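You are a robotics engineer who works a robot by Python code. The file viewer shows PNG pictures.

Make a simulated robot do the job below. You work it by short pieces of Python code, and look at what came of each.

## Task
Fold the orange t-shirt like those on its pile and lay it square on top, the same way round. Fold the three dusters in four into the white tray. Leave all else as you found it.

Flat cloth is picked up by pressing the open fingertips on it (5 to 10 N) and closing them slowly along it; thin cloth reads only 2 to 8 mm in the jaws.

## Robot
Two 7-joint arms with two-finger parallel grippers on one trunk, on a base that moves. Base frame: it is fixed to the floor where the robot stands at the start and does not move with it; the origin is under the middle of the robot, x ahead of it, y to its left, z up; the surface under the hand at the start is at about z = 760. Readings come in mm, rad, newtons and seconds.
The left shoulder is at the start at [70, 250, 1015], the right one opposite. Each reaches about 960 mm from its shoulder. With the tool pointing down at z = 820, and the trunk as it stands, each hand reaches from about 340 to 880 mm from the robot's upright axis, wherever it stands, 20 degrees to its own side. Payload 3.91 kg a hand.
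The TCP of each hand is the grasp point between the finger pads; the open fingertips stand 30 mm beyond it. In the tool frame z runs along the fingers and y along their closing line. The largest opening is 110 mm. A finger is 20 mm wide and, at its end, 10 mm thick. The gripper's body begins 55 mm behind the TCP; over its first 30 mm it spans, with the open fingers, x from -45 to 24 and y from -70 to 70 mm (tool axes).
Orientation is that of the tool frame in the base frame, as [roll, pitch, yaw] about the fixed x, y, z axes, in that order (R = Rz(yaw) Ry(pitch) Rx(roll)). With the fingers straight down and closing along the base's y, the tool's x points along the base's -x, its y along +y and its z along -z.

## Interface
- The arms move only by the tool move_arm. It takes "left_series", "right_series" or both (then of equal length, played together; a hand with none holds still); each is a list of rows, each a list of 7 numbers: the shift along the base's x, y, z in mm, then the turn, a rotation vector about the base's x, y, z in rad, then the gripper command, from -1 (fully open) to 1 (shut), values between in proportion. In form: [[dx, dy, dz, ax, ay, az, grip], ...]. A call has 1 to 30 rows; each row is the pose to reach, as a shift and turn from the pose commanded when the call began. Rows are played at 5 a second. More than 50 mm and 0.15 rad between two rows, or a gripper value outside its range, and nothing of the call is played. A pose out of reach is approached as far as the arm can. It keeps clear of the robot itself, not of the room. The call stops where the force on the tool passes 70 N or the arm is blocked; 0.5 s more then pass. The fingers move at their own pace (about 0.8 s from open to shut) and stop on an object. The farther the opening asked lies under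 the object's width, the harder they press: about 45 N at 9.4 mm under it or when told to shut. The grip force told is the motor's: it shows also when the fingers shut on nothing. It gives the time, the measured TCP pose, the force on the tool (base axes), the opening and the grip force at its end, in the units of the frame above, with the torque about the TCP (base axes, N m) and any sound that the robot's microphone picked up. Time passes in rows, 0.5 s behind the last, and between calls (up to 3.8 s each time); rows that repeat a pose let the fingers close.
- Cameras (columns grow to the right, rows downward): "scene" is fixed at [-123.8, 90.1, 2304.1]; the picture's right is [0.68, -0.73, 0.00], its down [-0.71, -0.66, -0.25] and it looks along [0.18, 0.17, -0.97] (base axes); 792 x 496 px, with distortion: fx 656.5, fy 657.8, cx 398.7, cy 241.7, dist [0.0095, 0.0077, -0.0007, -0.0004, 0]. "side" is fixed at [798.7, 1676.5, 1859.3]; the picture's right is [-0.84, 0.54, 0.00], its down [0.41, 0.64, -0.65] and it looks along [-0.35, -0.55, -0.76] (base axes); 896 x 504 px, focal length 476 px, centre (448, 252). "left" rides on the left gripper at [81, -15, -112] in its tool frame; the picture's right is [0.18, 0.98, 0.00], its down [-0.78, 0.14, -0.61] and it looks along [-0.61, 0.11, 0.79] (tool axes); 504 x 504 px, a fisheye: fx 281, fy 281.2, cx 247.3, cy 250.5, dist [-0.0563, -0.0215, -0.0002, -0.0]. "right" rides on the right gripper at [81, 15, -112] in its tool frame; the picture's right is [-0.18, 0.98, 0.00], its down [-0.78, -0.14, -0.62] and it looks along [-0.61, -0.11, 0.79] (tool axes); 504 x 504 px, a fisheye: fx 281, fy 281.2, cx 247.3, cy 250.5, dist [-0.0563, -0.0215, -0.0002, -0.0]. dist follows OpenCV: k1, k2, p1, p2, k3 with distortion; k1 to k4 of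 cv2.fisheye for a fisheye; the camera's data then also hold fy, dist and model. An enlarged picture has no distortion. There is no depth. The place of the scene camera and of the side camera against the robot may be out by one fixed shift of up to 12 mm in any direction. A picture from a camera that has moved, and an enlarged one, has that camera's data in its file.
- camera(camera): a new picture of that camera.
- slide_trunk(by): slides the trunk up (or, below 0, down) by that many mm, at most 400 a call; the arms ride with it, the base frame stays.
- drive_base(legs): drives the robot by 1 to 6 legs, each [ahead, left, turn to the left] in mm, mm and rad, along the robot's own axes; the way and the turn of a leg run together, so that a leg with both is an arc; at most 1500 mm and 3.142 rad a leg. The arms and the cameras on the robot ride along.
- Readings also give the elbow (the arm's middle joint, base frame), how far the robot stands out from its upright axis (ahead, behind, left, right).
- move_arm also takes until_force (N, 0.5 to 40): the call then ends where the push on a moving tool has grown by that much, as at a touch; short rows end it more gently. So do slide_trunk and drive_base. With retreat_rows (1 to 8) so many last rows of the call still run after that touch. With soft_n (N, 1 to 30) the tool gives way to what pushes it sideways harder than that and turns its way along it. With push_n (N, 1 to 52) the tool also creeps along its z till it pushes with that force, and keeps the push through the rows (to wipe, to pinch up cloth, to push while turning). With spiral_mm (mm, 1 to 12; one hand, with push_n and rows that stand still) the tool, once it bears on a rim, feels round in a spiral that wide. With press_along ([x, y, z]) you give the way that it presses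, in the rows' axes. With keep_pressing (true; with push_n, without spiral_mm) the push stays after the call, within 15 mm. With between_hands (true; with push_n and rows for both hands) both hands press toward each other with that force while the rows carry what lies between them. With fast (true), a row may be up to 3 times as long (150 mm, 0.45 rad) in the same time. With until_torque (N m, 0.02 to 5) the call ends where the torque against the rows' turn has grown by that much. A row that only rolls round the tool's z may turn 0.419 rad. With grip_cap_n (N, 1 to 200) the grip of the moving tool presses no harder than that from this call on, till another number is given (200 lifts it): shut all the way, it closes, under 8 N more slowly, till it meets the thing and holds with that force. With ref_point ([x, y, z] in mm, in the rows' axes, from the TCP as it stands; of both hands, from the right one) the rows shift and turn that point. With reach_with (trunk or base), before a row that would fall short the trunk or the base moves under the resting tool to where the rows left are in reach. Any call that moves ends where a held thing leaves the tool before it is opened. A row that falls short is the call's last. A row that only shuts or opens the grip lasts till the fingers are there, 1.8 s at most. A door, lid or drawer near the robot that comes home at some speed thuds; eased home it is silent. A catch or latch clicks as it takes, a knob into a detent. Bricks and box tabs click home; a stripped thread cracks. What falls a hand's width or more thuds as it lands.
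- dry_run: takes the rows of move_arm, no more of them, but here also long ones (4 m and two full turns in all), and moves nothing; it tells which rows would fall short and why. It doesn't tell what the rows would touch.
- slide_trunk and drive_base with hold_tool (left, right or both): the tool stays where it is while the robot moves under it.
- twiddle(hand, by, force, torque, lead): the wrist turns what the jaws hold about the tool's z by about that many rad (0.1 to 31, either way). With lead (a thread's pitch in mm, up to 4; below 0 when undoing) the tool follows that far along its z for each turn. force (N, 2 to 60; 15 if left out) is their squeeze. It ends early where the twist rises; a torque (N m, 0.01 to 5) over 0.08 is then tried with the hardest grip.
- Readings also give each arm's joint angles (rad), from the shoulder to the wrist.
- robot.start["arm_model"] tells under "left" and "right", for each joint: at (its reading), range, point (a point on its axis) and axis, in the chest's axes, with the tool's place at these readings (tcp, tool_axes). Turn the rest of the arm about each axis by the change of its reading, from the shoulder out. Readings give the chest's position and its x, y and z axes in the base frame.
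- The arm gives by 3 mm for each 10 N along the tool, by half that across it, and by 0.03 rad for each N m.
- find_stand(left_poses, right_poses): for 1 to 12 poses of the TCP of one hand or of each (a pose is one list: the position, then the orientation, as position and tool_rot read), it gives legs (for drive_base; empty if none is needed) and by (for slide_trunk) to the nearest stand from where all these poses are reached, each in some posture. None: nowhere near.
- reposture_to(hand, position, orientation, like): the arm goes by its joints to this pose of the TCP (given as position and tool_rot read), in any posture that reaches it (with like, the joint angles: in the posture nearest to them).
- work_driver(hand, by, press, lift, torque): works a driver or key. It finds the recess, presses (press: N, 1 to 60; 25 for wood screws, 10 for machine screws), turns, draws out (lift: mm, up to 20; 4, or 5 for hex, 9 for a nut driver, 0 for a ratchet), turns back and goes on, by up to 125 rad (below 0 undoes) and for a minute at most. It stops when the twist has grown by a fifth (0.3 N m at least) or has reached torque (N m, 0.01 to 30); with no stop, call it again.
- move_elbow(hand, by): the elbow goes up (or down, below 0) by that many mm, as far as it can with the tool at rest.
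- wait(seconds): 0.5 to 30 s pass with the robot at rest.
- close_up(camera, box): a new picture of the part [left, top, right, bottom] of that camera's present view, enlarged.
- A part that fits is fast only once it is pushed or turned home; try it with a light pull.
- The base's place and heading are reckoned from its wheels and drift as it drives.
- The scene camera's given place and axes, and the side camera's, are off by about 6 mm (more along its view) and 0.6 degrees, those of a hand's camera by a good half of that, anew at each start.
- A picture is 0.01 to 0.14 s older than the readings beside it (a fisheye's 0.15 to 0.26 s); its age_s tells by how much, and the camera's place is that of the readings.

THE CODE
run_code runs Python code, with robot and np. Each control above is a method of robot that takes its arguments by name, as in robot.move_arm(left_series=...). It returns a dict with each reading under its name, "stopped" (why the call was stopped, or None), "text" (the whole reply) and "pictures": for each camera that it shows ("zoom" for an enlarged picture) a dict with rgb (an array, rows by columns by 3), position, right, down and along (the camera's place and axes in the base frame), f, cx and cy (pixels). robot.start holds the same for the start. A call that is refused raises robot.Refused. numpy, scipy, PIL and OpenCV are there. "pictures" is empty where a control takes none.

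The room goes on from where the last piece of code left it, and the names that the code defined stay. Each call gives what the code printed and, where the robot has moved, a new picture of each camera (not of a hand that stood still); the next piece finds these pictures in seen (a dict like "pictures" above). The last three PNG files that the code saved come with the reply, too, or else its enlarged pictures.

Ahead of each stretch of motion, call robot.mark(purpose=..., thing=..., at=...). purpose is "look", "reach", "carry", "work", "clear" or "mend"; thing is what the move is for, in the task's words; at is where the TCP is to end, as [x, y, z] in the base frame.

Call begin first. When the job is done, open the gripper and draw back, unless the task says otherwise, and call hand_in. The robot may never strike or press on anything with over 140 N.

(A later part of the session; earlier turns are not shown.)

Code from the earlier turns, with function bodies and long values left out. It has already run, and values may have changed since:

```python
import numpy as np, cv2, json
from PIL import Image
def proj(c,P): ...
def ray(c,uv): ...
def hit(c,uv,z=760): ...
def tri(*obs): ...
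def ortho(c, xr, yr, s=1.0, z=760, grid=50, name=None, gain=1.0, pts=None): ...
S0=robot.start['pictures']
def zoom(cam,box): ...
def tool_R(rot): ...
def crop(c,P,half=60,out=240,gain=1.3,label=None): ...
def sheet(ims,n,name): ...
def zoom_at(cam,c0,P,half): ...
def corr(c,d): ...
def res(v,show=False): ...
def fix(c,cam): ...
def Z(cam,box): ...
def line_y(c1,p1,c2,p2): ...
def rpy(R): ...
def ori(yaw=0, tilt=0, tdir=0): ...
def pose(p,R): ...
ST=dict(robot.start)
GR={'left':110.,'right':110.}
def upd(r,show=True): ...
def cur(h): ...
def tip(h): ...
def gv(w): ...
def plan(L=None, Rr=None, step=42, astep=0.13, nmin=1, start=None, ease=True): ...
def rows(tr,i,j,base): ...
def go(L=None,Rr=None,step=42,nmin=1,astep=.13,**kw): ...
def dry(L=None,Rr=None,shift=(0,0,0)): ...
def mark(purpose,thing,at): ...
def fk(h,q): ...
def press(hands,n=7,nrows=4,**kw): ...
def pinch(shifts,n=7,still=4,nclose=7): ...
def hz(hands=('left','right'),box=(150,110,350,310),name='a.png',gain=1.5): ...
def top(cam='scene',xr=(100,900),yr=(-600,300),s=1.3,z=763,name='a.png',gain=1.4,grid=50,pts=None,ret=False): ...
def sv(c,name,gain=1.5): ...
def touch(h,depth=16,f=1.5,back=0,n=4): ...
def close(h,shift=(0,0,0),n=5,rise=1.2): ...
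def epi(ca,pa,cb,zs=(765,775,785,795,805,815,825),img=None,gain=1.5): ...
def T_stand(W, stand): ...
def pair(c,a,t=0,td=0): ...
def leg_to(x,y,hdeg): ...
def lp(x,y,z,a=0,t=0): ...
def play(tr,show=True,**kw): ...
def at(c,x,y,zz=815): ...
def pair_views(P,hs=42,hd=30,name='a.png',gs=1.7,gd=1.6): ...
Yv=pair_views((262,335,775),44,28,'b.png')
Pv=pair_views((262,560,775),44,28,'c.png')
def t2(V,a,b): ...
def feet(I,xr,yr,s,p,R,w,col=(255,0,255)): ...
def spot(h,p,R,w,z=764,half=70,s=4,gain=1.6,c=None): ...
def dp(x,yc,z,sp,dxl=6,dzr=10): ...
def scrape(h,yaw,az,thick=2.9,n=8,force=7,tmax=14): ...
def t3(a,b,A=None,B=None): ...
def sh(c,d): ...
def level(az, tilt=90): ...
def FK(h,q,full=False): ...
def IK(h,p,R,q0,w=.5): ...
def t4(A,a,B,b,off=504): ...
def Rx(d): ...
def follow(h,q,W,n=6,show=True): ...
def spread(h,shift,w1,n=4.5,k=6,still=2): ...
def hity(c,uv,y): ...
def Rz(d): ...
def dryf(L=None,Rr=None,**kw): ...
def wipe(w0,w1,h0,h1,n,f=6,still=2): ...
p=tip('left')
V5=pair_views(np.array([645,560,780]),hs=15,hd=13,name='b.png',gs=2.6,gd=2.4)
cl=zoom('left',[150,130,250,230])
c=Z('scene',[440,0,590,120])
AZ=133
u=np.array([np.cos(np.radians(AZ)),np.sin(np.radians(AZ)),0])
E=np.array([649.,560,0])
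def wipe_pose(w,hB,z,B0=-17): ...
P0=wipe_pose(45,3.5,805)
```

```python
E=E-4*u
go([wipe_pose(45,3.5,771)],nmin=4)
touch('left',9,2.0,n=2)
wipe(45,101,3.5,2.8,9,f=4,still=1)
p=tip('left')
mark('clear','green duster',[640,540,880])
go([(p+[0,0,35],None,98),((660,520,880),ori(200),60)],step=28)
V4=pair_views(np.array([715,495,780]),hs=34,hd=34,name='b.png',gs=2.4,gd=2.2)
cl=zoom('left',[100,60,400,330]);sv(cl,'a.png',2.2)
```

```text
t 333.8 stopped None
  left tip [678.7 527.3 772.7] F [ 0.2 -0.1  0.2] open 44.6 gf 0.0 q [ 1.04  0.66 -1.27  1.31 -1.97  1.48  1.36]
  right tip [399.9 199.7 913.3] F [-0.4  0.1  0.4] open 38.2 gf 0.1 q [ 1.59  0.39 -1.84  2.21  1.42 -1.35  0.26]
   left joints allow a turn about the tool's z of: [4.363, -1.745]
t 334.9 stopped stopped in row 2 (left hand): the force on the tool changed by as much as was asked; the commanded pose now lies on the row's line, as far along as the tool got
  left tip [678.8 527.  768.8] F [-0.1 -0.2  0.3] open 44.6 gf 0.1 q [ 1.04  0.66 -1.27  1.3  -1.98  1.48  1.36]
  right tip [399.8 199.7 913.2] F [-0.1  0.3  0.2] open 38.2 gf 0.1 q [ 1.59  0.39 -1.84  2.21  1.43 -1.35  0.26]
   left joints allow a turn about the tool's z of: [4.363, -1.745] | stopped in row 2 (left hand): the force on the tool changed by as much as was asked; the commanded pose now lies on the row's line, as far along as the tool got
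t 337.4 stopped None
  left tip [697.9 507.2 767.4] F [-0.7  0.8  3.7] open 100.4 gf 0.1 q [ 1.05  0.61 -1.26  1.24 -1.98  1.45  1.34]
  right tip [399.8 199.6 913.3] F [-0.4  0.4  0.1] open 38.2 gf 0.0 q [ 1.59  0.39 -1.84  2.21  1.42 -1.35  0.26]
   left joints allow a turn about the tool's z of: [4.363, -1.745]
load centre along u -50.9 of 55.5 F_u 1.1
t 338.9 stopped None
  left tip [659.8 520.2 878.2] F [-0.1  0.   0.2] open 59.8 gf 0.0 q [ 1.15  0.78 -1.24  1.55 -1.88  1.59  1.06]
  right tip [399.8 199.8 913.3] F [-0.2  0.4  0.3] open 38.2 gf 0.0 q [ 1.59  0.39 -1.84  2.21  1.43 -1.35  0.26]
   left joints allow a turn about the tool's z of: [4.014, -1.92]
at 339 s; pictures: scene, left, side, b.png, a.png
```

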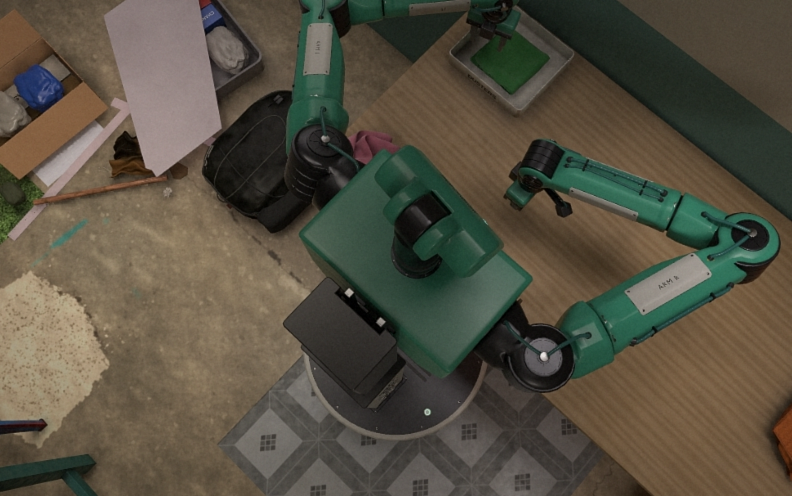

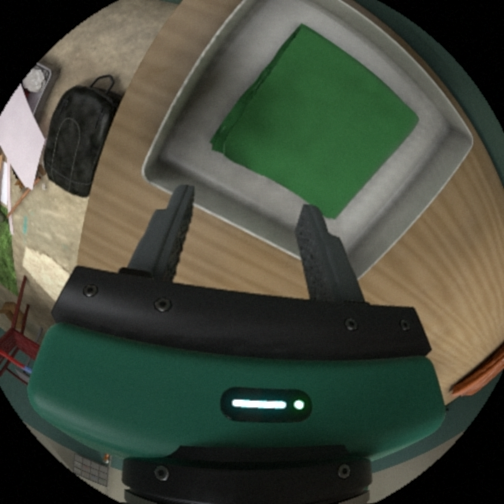

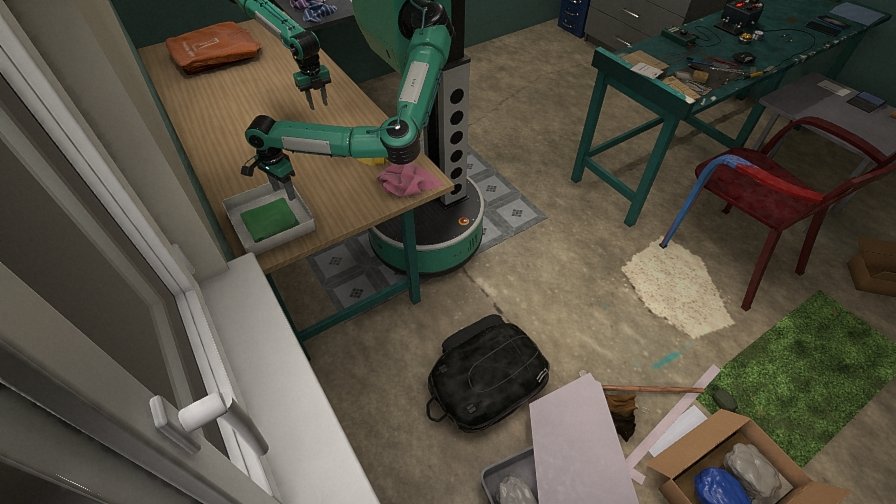

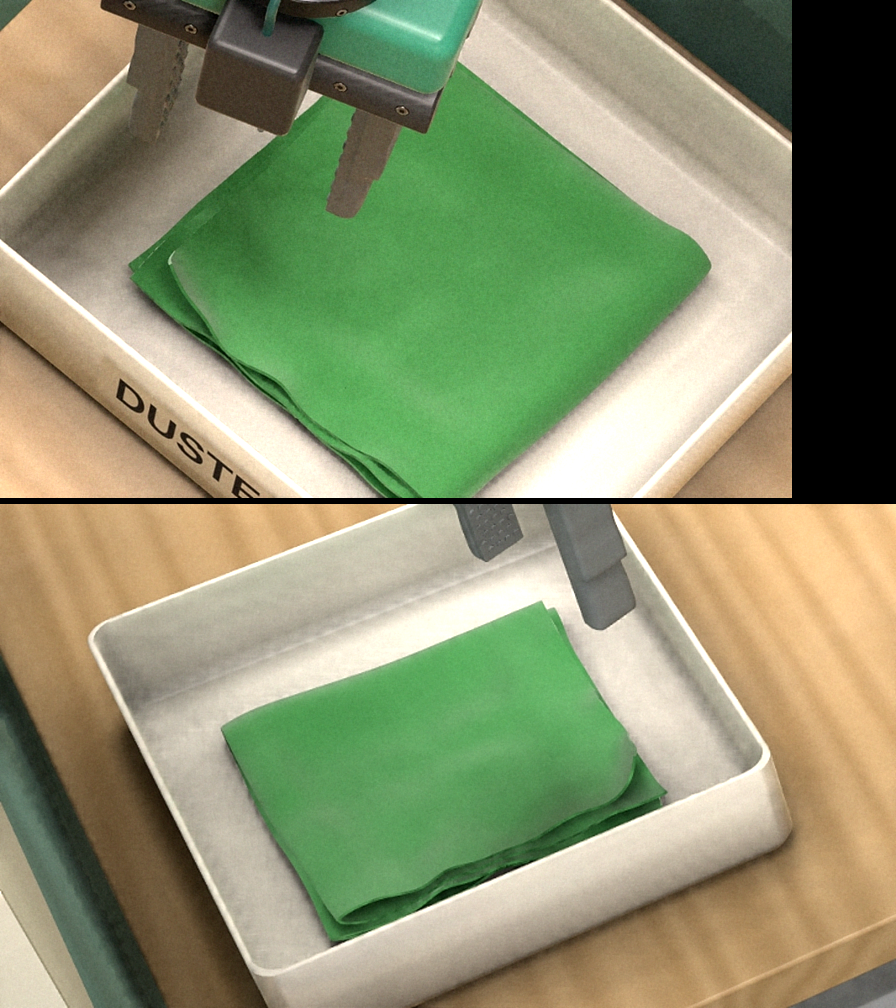

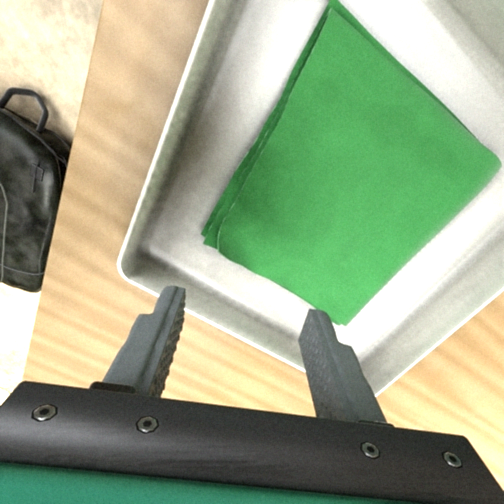

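```python
print(type(Yv),len(Yv))
def showV(V,name,gs=1.7,gd=1.6):
    A=Image.fromarray(np.clip(V[0]['rgb']*gs,0,255).astype(np.uint8));B=Image.fromarray(np.clip(V[1]['rgb']*gd,0,255).astype(np.uint8))
    S=Image.new('RGB',(896,1008));S.paste(A,(0,0));S.paste(B,(0,504));S.save(name)
showV(Yv,'a.png');showV(Pv,'b.png')
```

```text
<class 'tuple'> 2
at 339 s; pictures: a.png, b.png
```

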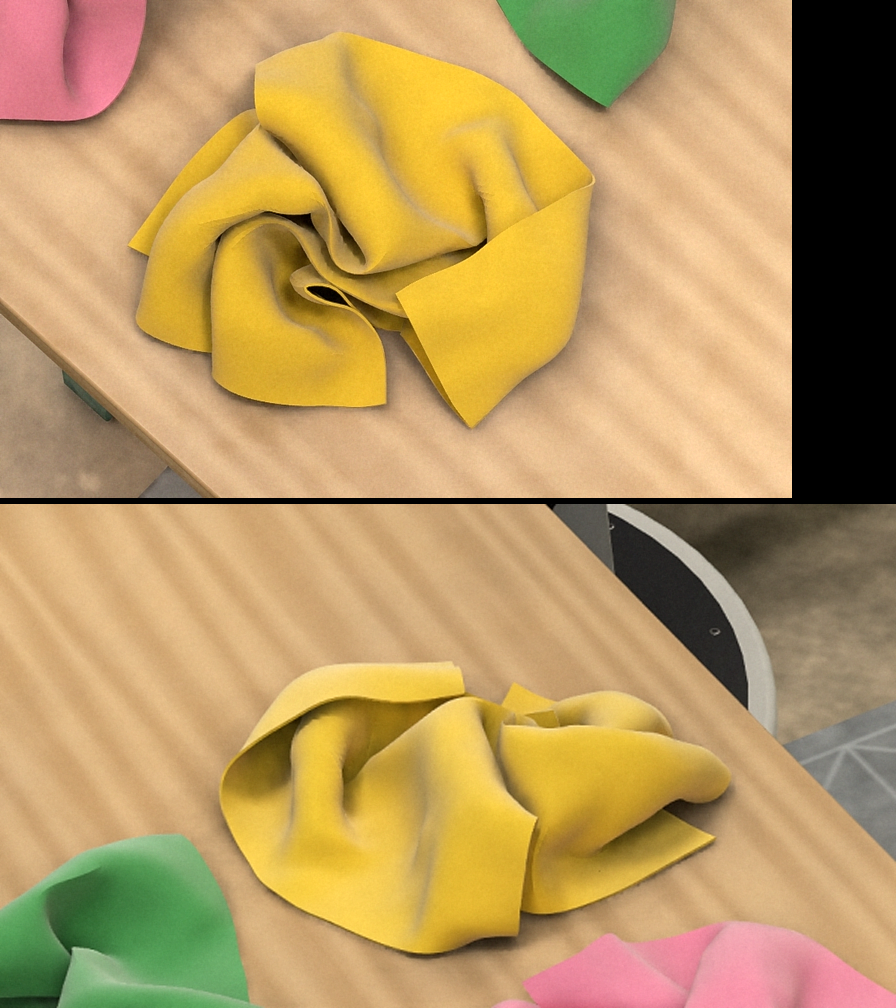

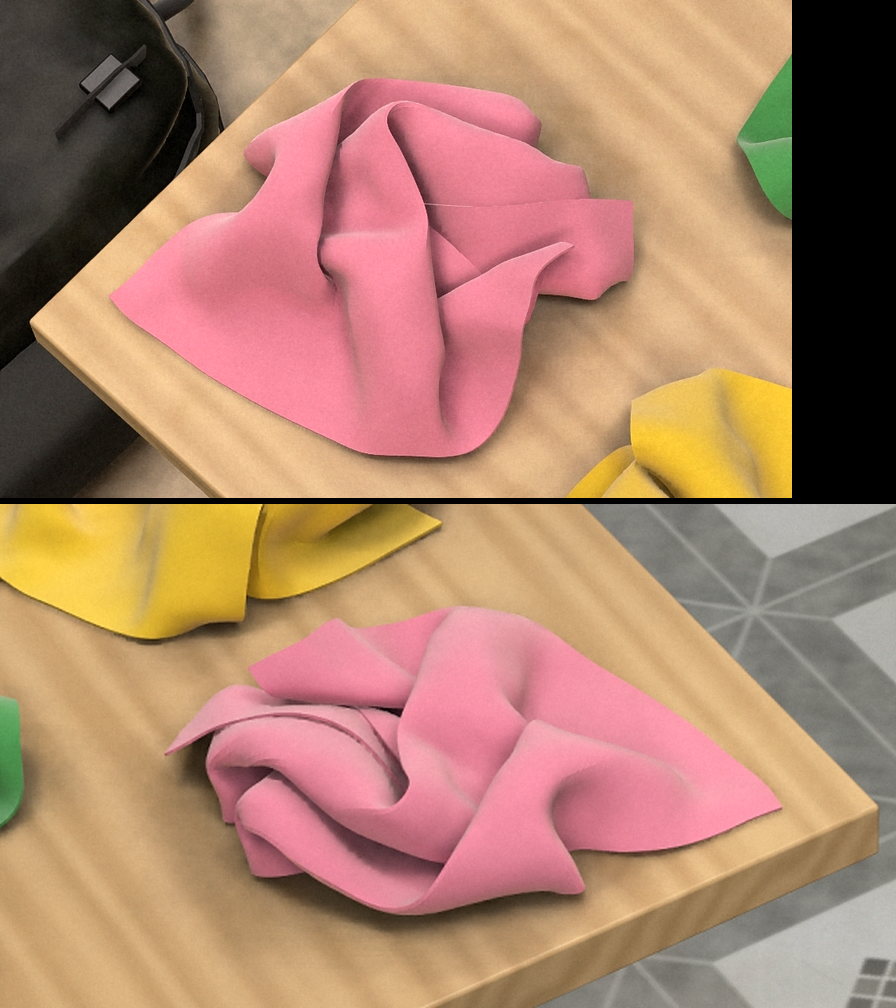

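```python
for n,a,b in [('Y3',(398,294),(465,694)),('Y3b',(472,427),(455,662)),('Yfold',(592,180),(222,790)),('Y4',(257,65),(518,935)),('Y1',(130,247),(714,839)),('Y2',(386,404),(513,684))]: print(n,*t2(Yv,a,b))
for n,a,b in [('P1',(110,298),(782,807)),('P2',(573,244),(250,668)),('P3',(633,201),(165,753)),('P2b',(537,280),(335,618))]: print(n,*t2(Pv,a,b))
ortho(Yv[0],(140,380),(210,460),3.6,765,25,'a.png',1.7)
ortho(Pv[0],(140,380),(420,670),3.6,765,25,'b.png',1.7)
I=epi(Yv[0],[(440,270),(480,246),(520,222),(420,335),(445,380)],Yv[1],zs=(765,775,785,795,805,815),gain=1.6);I.save('c.png')
```

```text
Y3 [244.4 319.1 792.3] 0.8
Y3b [226.1 261.3 765.9] 2.3
Yfold [345.7 295.5 771.2] 1.2
Y4 [285.4 438.3 767.3] 1.4
Y1 [187.8 422.5 762.2] 1.5
Y2 [211.1 293.2 767.9] 1.2
P1 [163.  641.1 762.4] 1.8
P2 [311.7 499.7 798.8] 1.1
P3 [351.2 500.5 776. ] 1.1
P2b [280.8 499.5 809.1] 4.8
at 339 s; pictures: a.png, b.png, c.png
```

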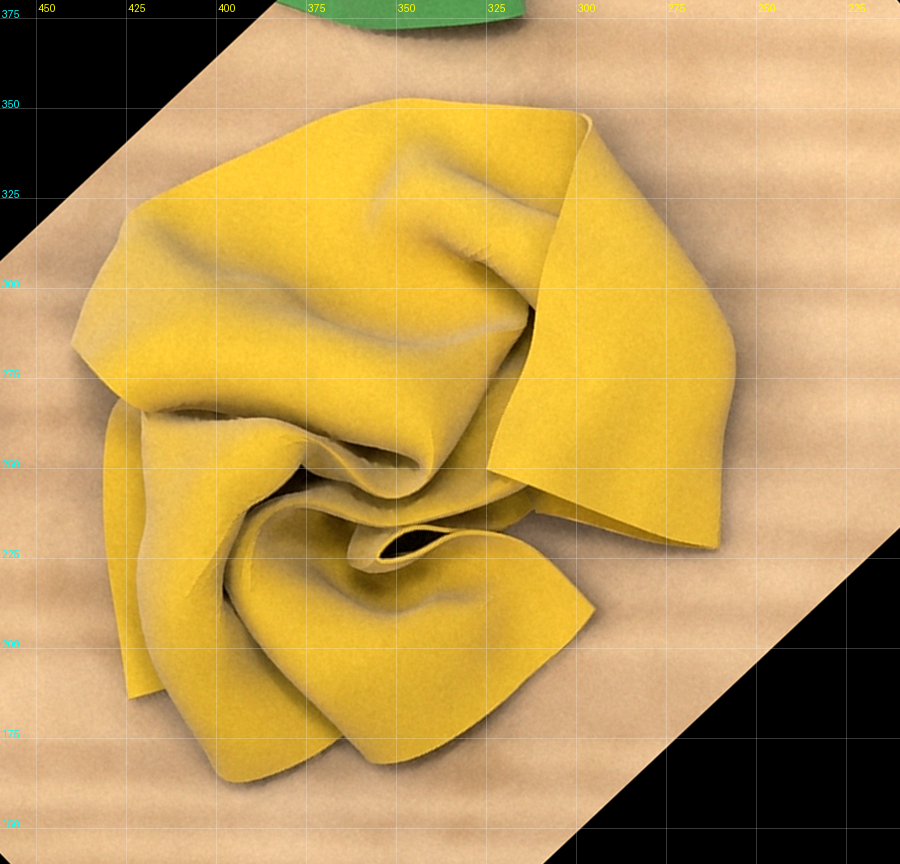

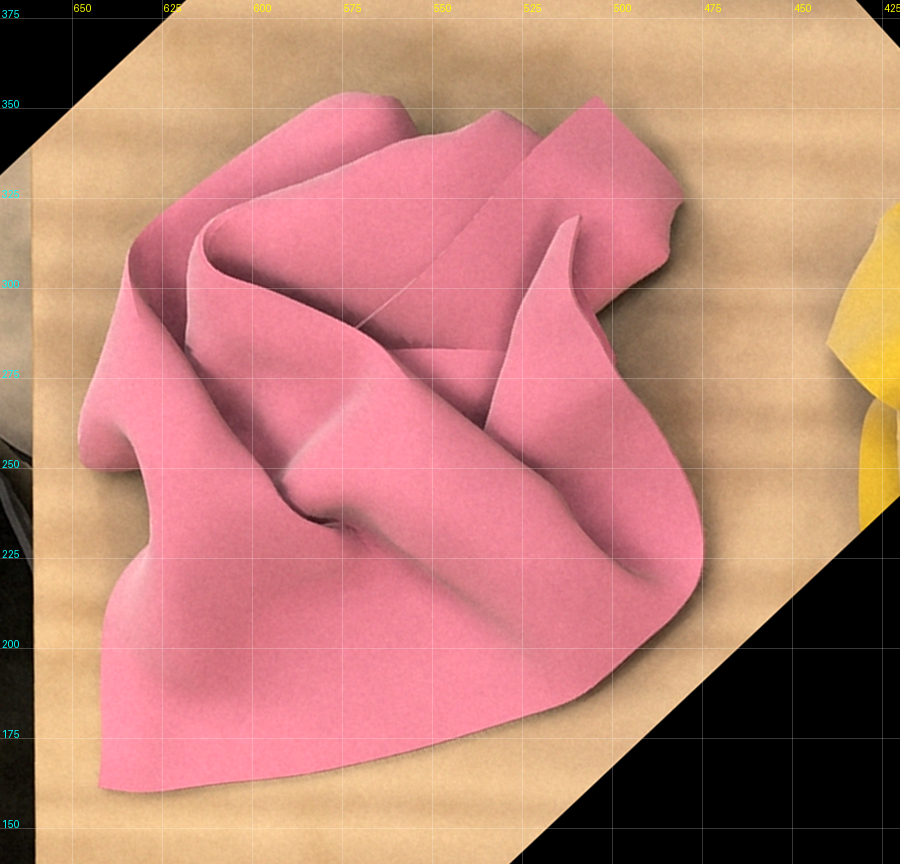

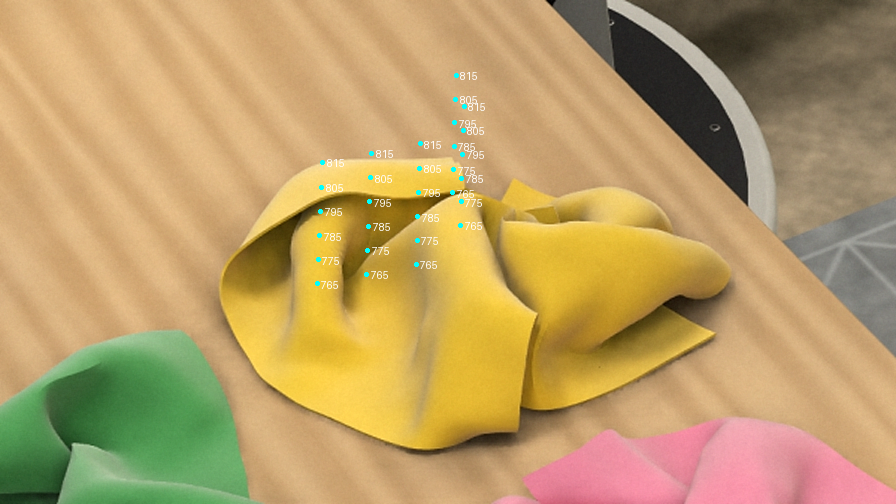

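```python
Ry=ori(-22)
WR=[((345,340,890),ori(20),34),((294,404,850),Ry,32)]
follow('right',np.array(ST['right_joint angles']),WR+[((294,404,762),Ry),((330,380,950),Ry),((580,150,1165),ori(-25))])
if dryf(None,WR+[((294,404,762),Ry)]):
    mark('reach','yellow duster',[294,404,763])
    go(None,WR)
    cr=zoom('right',[130,40,370,280]);sv(cr,'a.png',1.7)
    spot('right',(294,404,765),Ry,32,z=767,half=70,s=5,gain=1.7).save('c.png')
    c=zoom_at('side',fix(S0['side'],'side'),np.array([290,410,780]),16);sv(c,'b.png',1.6)
```

```text
[345. 340. 890.] [ 1.43 -0.   -1.76  1.99  1.37 -1.45  1.67] 0.0 [4.880e+02 1.000e+00 1.157e+03]
    [294. 404. 850.] [ 1.28 -0.19 -1.78  1.86  1.25 -1.51  2.48] 0.0 [ 463.   76. 1099.]
    [294. 404. 762.] [ 1.17 -0.19 -1.93  1.75  1.13 -1.39  2.44] 0.0 [ 447.   75. 1057.]
    [330. 380. 950.] [ 1.43 -0.11 -1.6   1.94  1.43 -1.61  2.44] 0.0 [ 483.   43. 1157.]
    [ 580.  150. 1165.] [ 1.69  0.45 -1.29  1.68  1.72 -1.89  1.71] 0.0 [ 458. -179. 1265.]
22 every row is in reach
t 343.3 stopped None
  left tip [660.  520.1 878.2] F [-0.1 -0.1  0.2] open 59.8 gf 0.0 q [ 1.15  0.77 -1.24  1.55 -1.88  1.59  1.07]
  right tip [293.9 404.4 850. ] F [-2.1  6.2  1.6] open 32.4 gf 0.1 q [ 1.3  -0.2  -1.8   1.87  1.26 -1.5   2.5 ]
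   right joints allow a turn about the tool's z of: [0.698, -5.411]
at 343 s; pictures: scene, right, side, a.png, c.png, b.png
```

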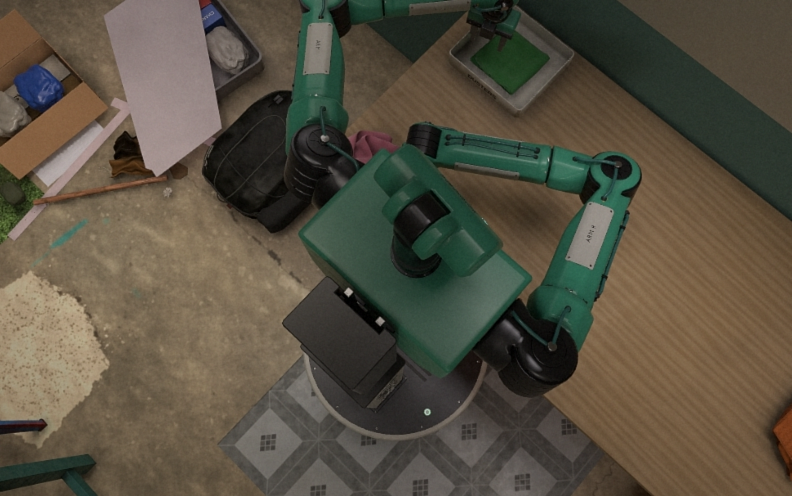

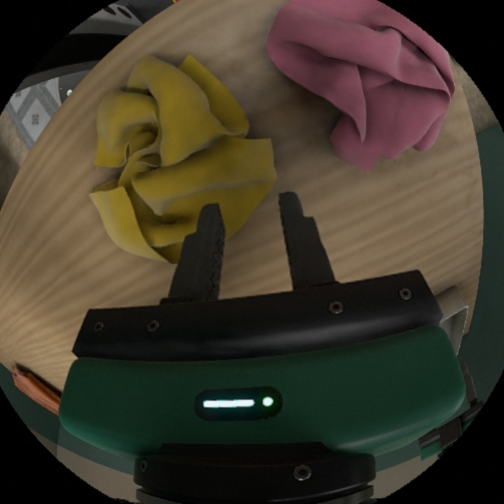

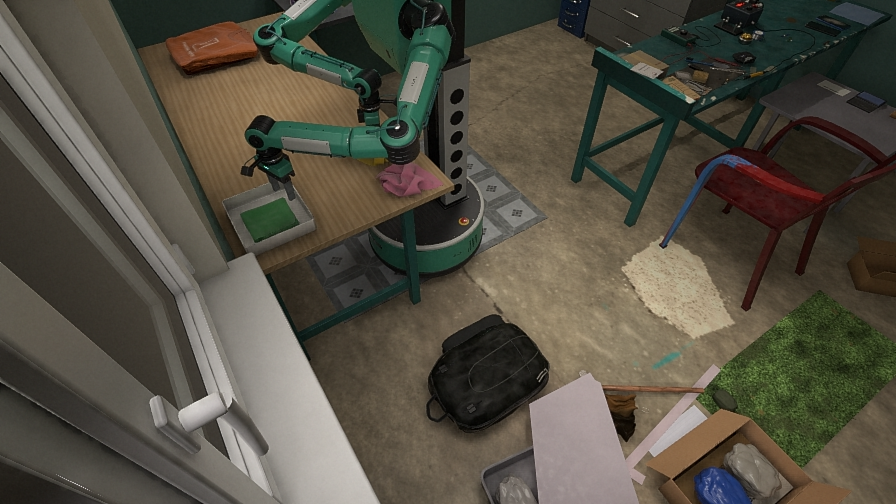

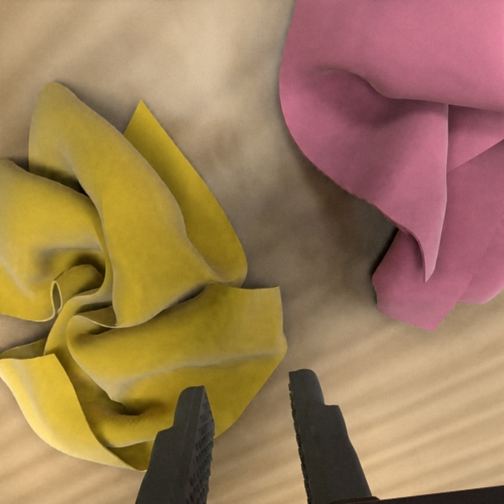

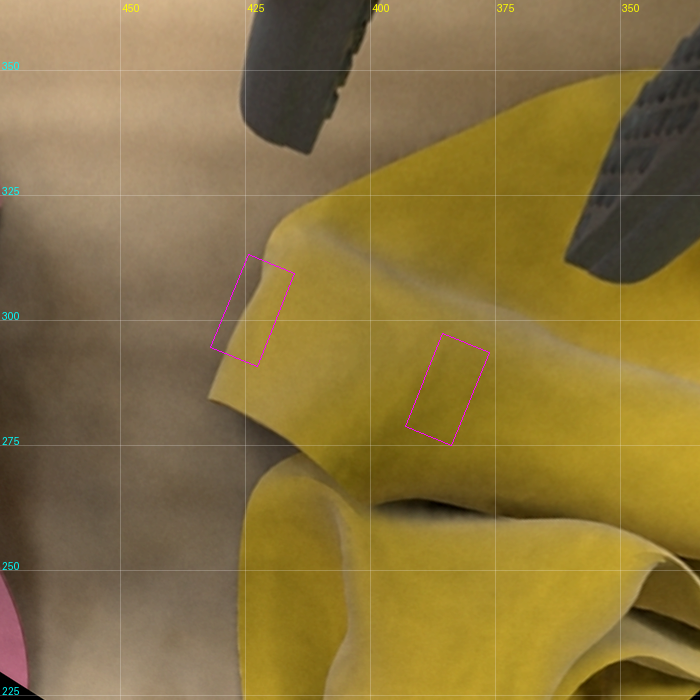

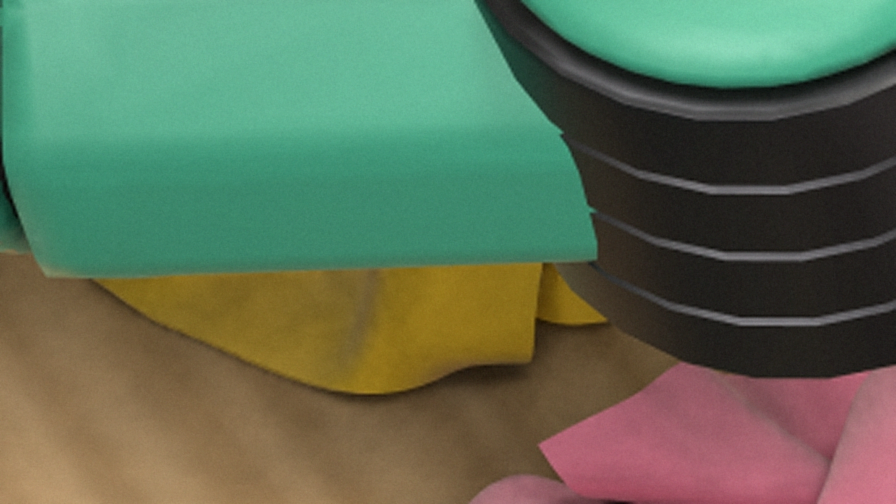

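```python
Ry=ori(-20);nv=-Ry[:,1]*np.sign(Ry[1,1]);print(nv)
def balance(h,u):
    F=np.array(ST[h+'_contact_force']);T=np.array(ST[h+'_ft_torque'])*1000-np.cross([0,0,-30],F)
    s=(T[0]*u[1]-T[1]*u[0])/F[2];print('load centre',round(s,1),'of',(GR[h]+10)/2,'F',F,'T',ST[h+'_ft_torque']);return s
go(None,[((298.5,400,800),Ry,35),((298.5,400,770),Ry,35)],step=25)
touch('right',12,3.0,n=3)
r=upd(robot.move_arm(right_series=[[0,0,0,0,0,0,gv(35)]]*3,push_n=7,press_along=[0,0,-1]))
balance('right',nv)
cr=zoom('right',[150,100,350,300]);sv(cr,'a.png',2)
```

```text
[-0.34202014 -0.93969262 -0.        ]
t 344.6 stopped None
  left tip [660.  520.2 878.2] F [0.  0.2 0.5] open 59.8 gf 0.1 q [ 1.15  0.77 -1.24  1.55 -1.88  1.59  1.07]
  right tip [298.9 399.6 769.1] F [-2.1  6.2  1.7] open 35.3 gf 0.1 q [ 1.2  -0.18 -1.93  1.77  1.16 -1.38  2.41]
   right joints allow a turn about the tool's z of: [1.047, -5.411]
t 345.9 stopped stopped in row 3 (right hand): the force on the tool changed by as much as was asked; the commanded pose now lies on the row's line, as far along as the tool got
  left tip [660.  520.1 878.1] F [-0.2  0.   0.1] open 59.8 gf 0.1 q [ 1.15  0.77 -1.24  1.55 -1.88  1.59  1.07]
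  right tip [298.5 399.3 762.3] F [ 0.1 -0.1  1.2] open 35.3 gf 0.2 q [ 1.19 -0.18 -1.94  1.76  1.14 -1.37  2.41]
   right joints allow a turn about the tool's z of: [1.047, -5.411] | stopped in row 3 (right hand): the force on the tool changed by as much as was asked; the commanded pose now lies on the row's line, as far along as the tool got
t 346.7 stopped None
  left tip [659.9 520.  878.4] F [-0.2  0.2  0. ] open 59.8 gf 0.1 q [ 1.15  0.77 -1.24  1.55 -1.88  1.59  1.07]
  right tip [298.5 399.6 761.6] F [ 0.5 -1.3  8.1] open 35.3 gf 0.0 q [ 1.19 -0.18 -1.94  1.76  1.14 -1.37  2.4 ]
   right joints allow a turn about the tool's z of: [1.222, -5.411]
load centre 4.9 of 22.5 F [ 0.5 -1.3  8.1] T [-0.05, 0.07, 0.0]
at 347 s; pictures: scene, right, side, a.png
```

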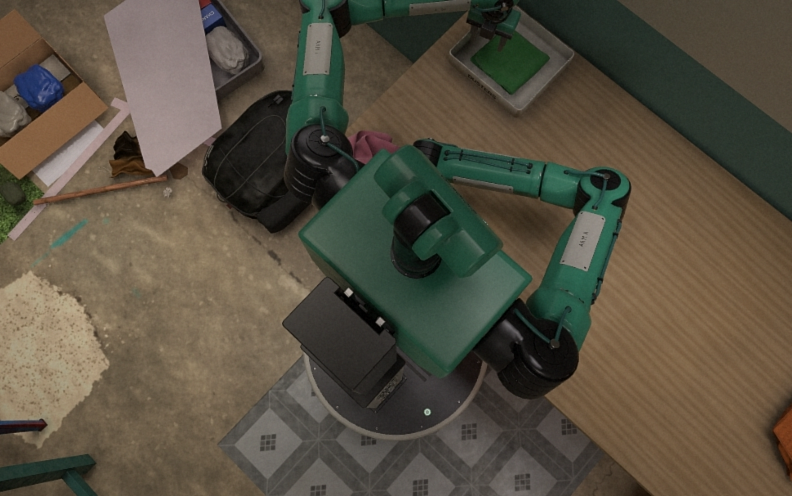

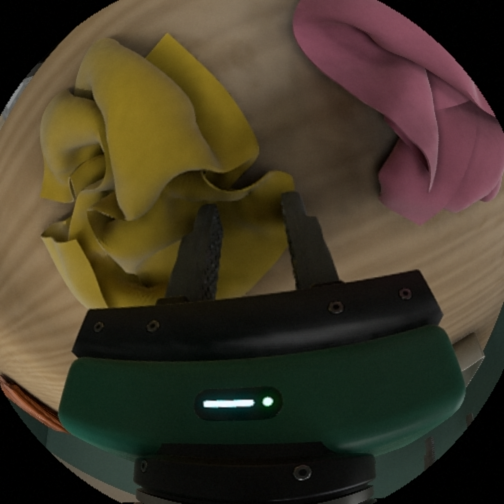

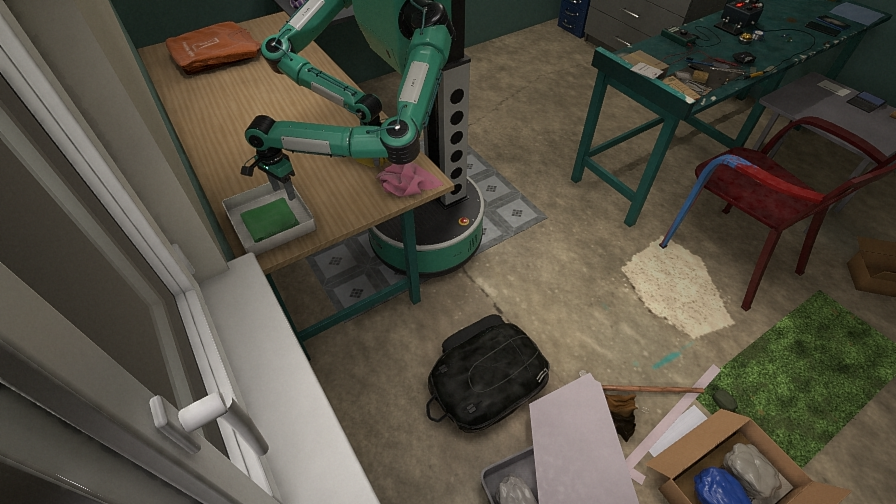

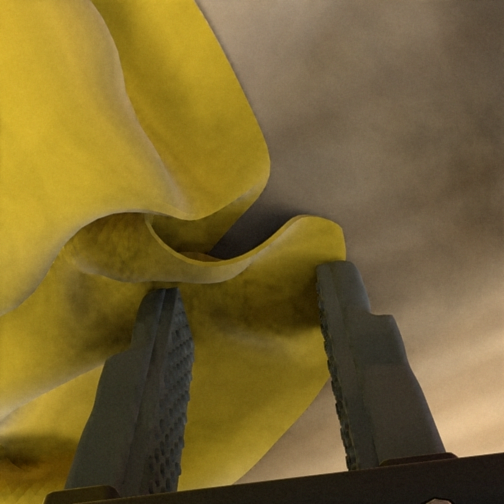

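```python
r=pinch({'right':nv*16.5},n=7.5,still=0)
cr=zoom('right',[150,100,350,300]);sv(cr,'a.png',2)
if 1.2<ST['right_opening']<5:
    mark('carry','yellow duster',[560,150,1165])
    WR=[((296,378,830),Ry,0),((330,345,960),Ry,0),((430,260,1090),ori(-22),0),((560,150,1165),ori(-25),0)]
    if dryf(None,WR,step=32):
        go(None,WR,step=32)
```

```text
t 348.5 stopped None
  left tip [659.9 520.2 878.3] F [-0.5  0.2  0.2] open 59.8 gf 0.0 q [ 1.15  0.77 -1.24  1.55 -1.88  1.59  1.07]
  right tip [292.9 385.  761.8] F [0.5 2.  7.2] open 2.2 gf 44.9 q [ 1.19 -0.15 -1.94  1.81  1.12 -1.37  2.43]
   right joints allow a turn about the tool's z of: [1.222, -5.585]
21 every row is in reach
t 353.2 stopped None
  left tip [659.8 519.7 878.4] F [-0.2  0.1  0. ] open 59.8 gf 0.1 q [ 1.15  0.78 -1.24  1.55 -1.88  1.59  1.07]
  right tip [ 560.   148.6 1162.6] F [-0.3  0.2 -0.1] open 2.2 gf 45.2 q [ 1.82  0.5  -1.44  1.76  1.83 -1.77  1.74]
   right joints allow a turn about the tool's z of: [1.745, -4.712]
at 353 s; pictures: scene, right, side, a.png
```

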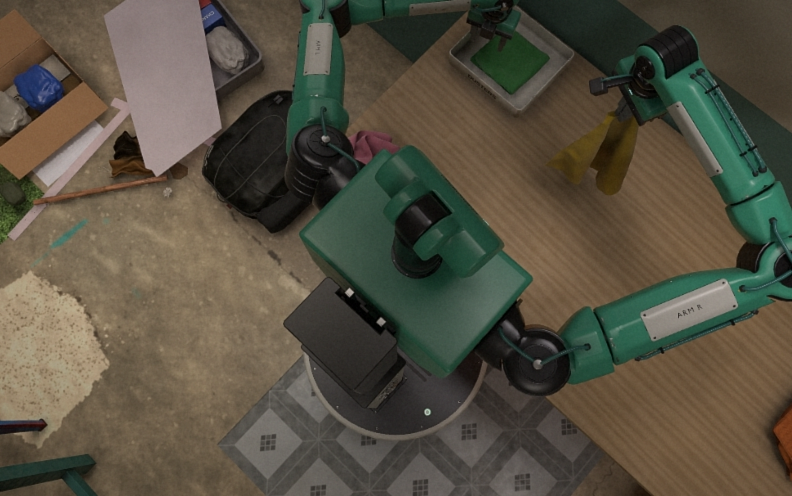

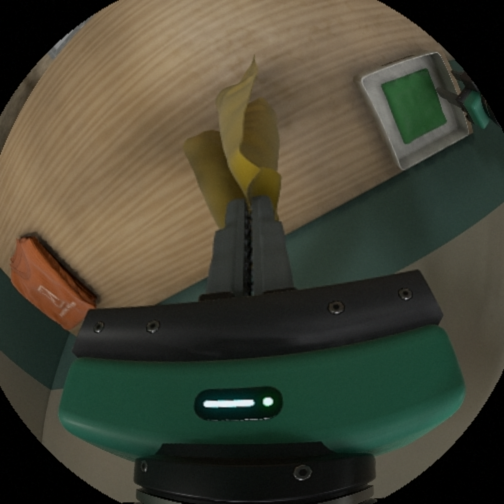

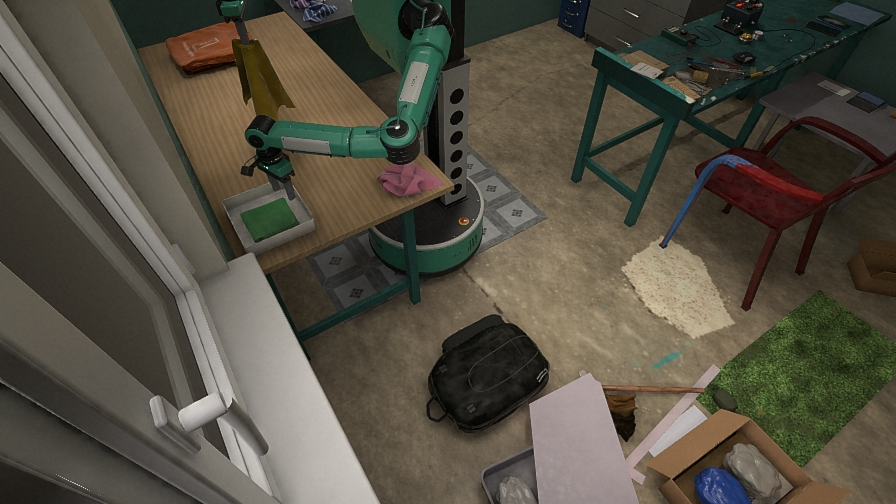

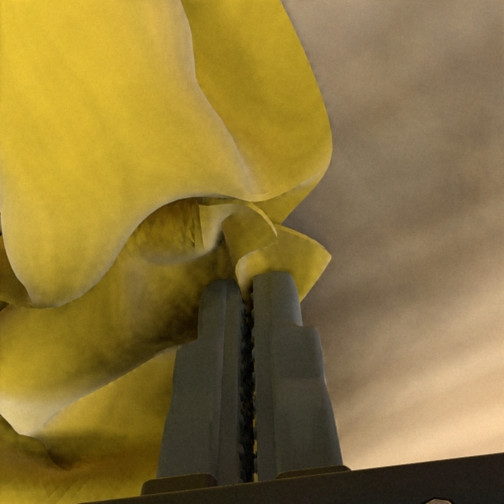

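```python
V1=pair_views(np.array([550,150,980]),hs=52,hd=58,name='b.png',gs=2.6,gd=2.4)
cz=zoom('right',[150,40,350,240]); sv(cz,'c.png',2.0)
```

```text
at 358 s; pictures: b.png, c.png
```

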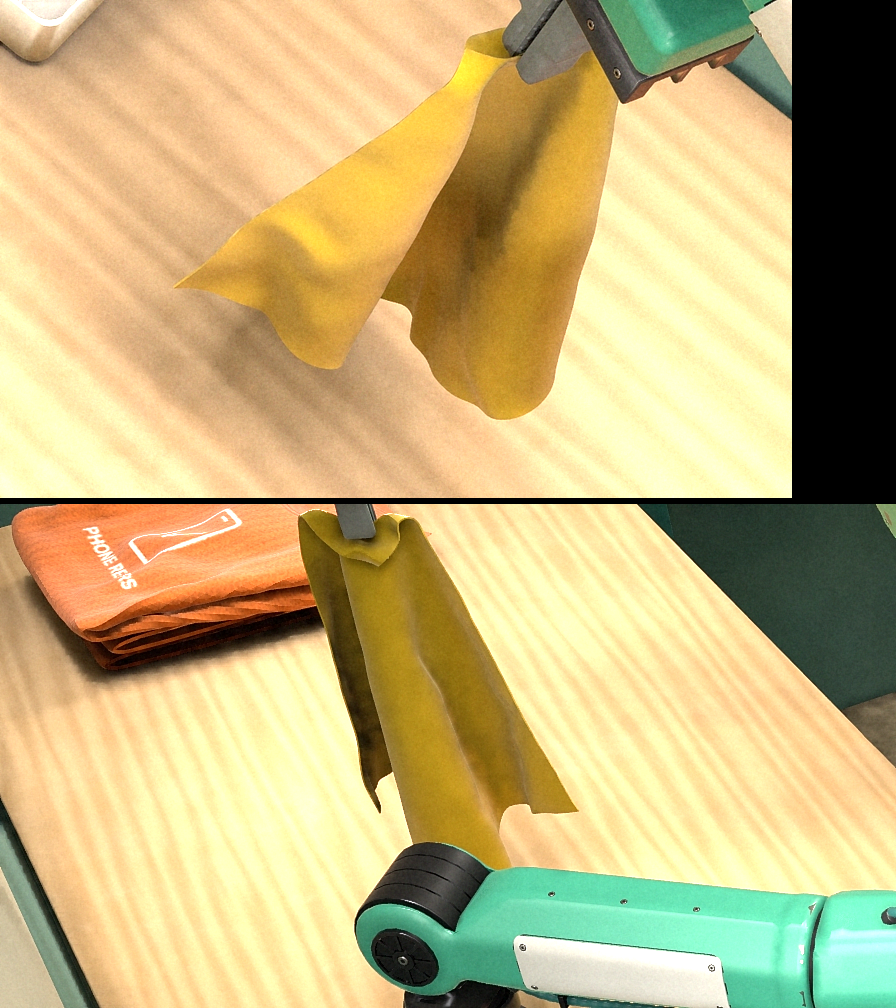

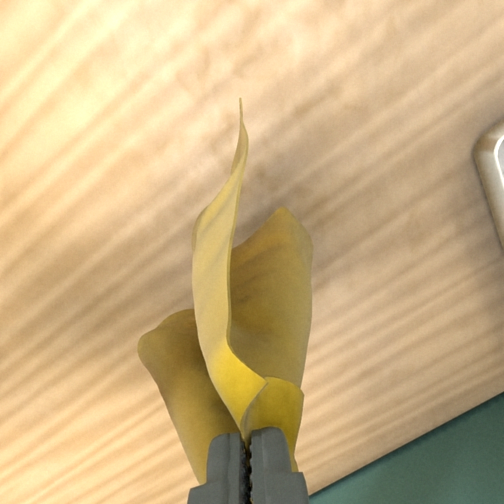

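```python
print('Y1',t2(V1,(175,288),(578,812)))
g=tip('right')+[3,9,0]
for z in range(880,980,15):
    p=hit(V1[1],(379,812-504),z);print(p.round(),round(np.linalg.norm(p-g)),proj(V1[0],p).round(),proj(sh(cz,np.array([3,9,0])),p).round())
def levelA(az,tilt=90): return ori(az+180,tilt,az)
qn=np.array(ST['left_joint angles'])
for az in(-90,-65):
    print('A',az);follow('left',qn,[((600,420,950),ori(140,45,-90)),((580,300,960),levelA(az)),((590,220,960),levelA(az)),((520,400,1050),levelA(-90,40)),((450,560,1105),ori(90)),((390,640,1080),ori(90)),((604,640,880),ori(90)),((412,643,777),ori(90,30,0))])
    print('U',az);follow('left',np.array([1.1,.8,-1.3,1.8,1.,-.6,0]),[((580,300,960),level(az)),((590,220,960),level(az)),((520,400,1050),level(-90,40)),((450,560,1105),ori(-90))])
```

```text
Y1 (array([482.7, 216.1, 943.9]), 0.7)
[598.  24. 880.] 315 [609. 432.] [149. 398.]
[601.  49. 895.] 291 [582. 382.] [170. 393.]
[604.  75. 910.] 269 [555. 332.] [193. 387.]
[608. 100. 925.] 249 [528. 281.] [218. 381.]
[611. 125. 940.] 230 [500. 229.] [245. 374.]
[614. 151. 955.] 214 [471. 177.] [276. 366.]
[617. 176. 970.] 201 [443. 124.] [310. 357.]
A -90
    [600. 420. 950.] [ 0.9   0.91 -0.94  1.73 -1.31  1.23 -0.11] 0.0 [ 297.  785. 1066.]
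    [580. 300. 960.] [ 0.45  0.58 -0.56  1.64 -0.94  1.07 -1.39] 0.0 [252. 687. 916.]
    [590. 220. 960.] [ 0.52  0.45 -0.66  1.61 -1.04  0.97 -1.34] 0.0 [284. 641. 905.]
    [ 520.  400. 1050.] [ 0.95  0.97 -0.78  2.05 -1.35  1.38 -0.63] 0.0 [ 289.  800. 1088.]
    [ 450.  560. 1105.] [ 1.24  1.15 -0.84  2.2  -1.42  1.99 -0.54] 0.0 [ 259.  838. 1171.]
    [ 390.  640. 1080.] [ 1.11  1.54 -0.83  2.3  -1.39  1.79 -0.8 ] 0.0 [ 117.  877. 1216.]
    [604. 640. 880.] [ 0.98  1.03 -1.06  1.65 -1.86  1.58 -1.03] 0.0 [ 276.  813. 1102.]
    [412. 643. 777.] [ 0.26  1.52 -1.11  2.26 -2.85  0.76 -0.24] 0.0 [ 107.  876. 1180.]
U -90
    [580. 300. 960.] [ 0.54  0.68 -0.74  1.64  2.37 -0.97 -1.49] 0.0 [267. 718. 949.]
    [590. 220. 960.] [ 0.61  0.54 -0.84  1.61  2.28 -0.86 -1.44] 0.0 [302. 671. 936.]
    [ 520.  400. 1050.] [ 1.12  1.05 -1.02  2.05  1.87 -1.25 -0.67] 0.0 [ 287.  816. 1132.]
    [ 450.  560. 1105.] [ 1.41  1.2  -1.05  2.2   1.75 -1.9  -0.56] 0.0 [ 248.  845. 1200.]
A -65
    [600. 420. 950.] [ 0.9   0.91 -0.94  1.73 -1.31  1.23 -0.11] 0.0 [ 297.  785. 1066.]
    [580. 300. 960.] [ 0.26  0.65 -0.55  1.93 -1.21  0.51 -1.18] 0.0 [188. 712. 906.]
    [590. 220. 960.] [ 0.39  0.55 -0.74  1.89 -1.44  0.38 -0.99] 0.0 [236. 675. 899.]
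    [ 520.  400. 1050.] [ 0.96  0.98 -0.8   2.05 -1.34  1.37 -0.63] 0.0 [ 289.  802. 1092.]
    [ 450.  560. 1105.] [ 1.25  1.16 -0.85  2.2  -1.42  1.98 -0.55] 0.0 [ 258.  838. 1174.]
    [ 390.  640. 1080.] [ 1.13  1.54 -0.85  2.3  -1.39  1.79 -0.8 ] 0.0 [ 117.  877. 1217.]
    [604. 640. 880.] [ 0.99  1.04 -1.08  1.65 -1.85  1.57 -1.03] 0.0 [ 277.  814. 1104.]
    [412. 643. 777.] [ 0.26  1.52 -1.11  2.26 -2.85  0.76 -0.24] 0.0 [ 107.  876. 1180.]
U -65
    [580. 300. 960.] [ 0.33  0.73 -0.67  1.93  2.08 -0.42 -1.28] 0.0 [203. 736. 932.]
    [590. 220. 960.] [ 0.51  0.64 -0.92  1.89  1.9  -0.24 -1.1 ] 0.0 [262. 704. 934.]
    [ 520.  400. 1050.] [ 1.15  1.05 -1.05  2.05  1.88 -1.24 -0.67] 0.0 [ 286.  817. 1138.]
    [ 450.  560. 1105.] [ 1.44  1.21 -1.08  2.2   1.76 -1.89 -0.56] 0.0 [ 247.  845. 1204.]
at 358 s; pictures: none, as the robot has not moved
```

```python
WL=[((630,440,935),ori(150,40,-90),45),((590,320,950),levelA(-82),32)]
WR=[((540,160,1165),ori(15),0),((520,170,1165),ori(55),0)]
if dryf(WL,WR):
    mark('reach','yellow duster',[590,320,950])
    go(WL,WR,astep=.125)
    print(ST['left_elbow'])
```

```text
24 every row is in reach
t 366.1 stopped None
  left tip [590.1 320.  949.9] F [0.3 0.  0.3] open 32.0 gf 0.1 q [ 0.38  0.62 -0.54  1.7  -0.95  0.93 -1.4 ]
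  right tip [ 520.3  169.9 1164.6] F [ 1.7 -4.4 -1.4] open 2.2 gf 45.1 q [ 1.82  0.48 -1.41  1.85  1.86 -1.77  0.47]
   left joints allow a turn about the tool's z of: [1.745, -5.76] | right joints allow a turn about the tool's z of: [2.618, -3.491]
[227.1, 703.9, 916.0]
at 366 s; pictures: scene, right, left, side
```

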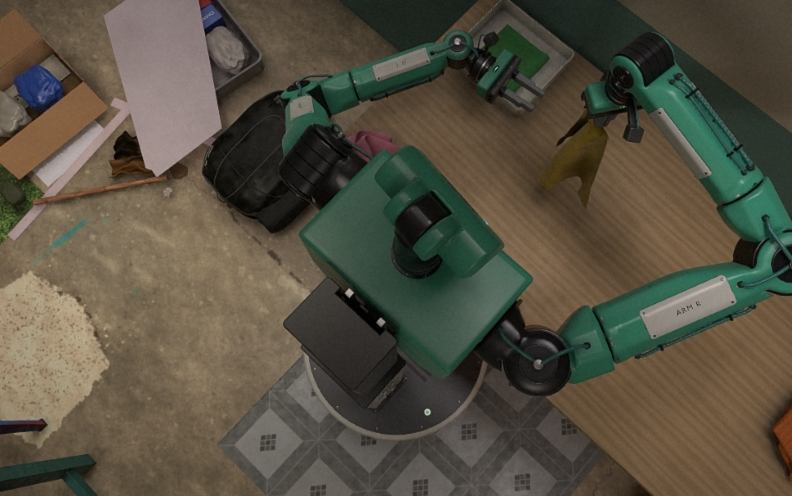

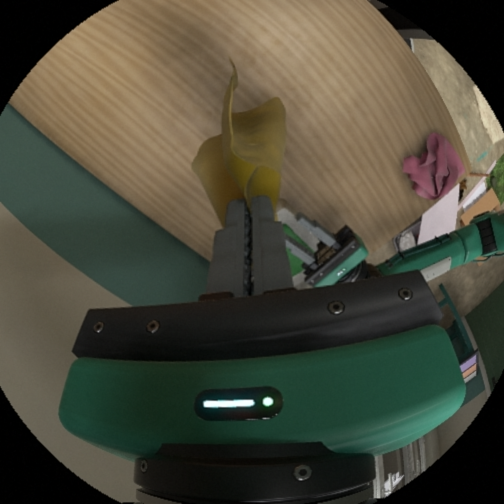

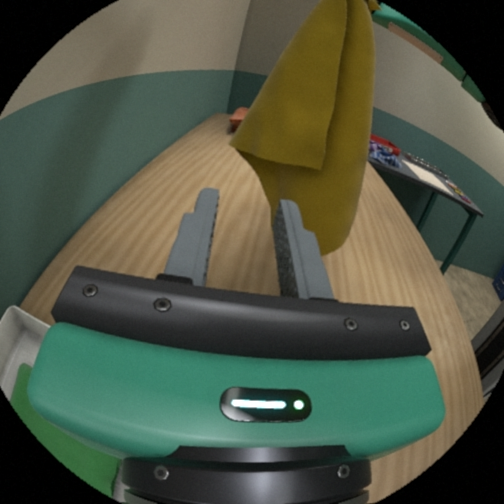

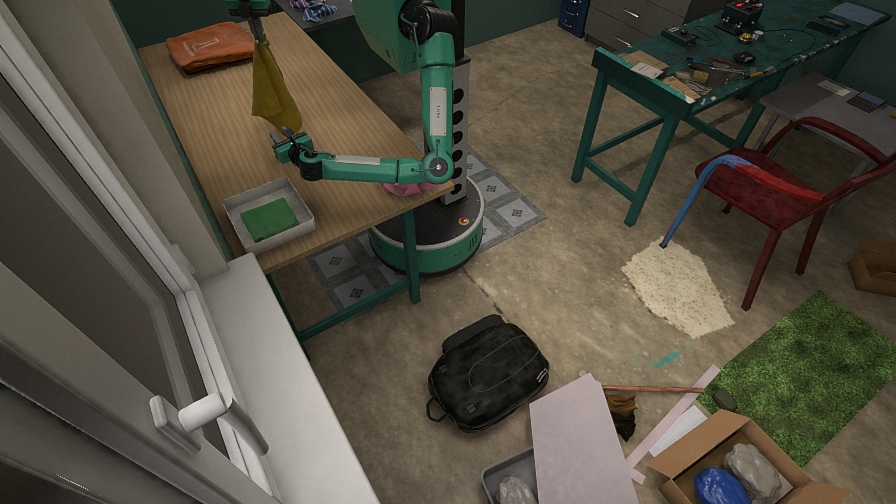

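```python
V1=pair_views(np.array([570,200,960]),hs=46,hd=44,name='b.png',gs=2.6,gd=2.4)
cl=zoom('left',[110,110,390,390]); sv(cl,'c.png',1.6)
```

```text
at 369 s; pictures: b.png, c.png
```

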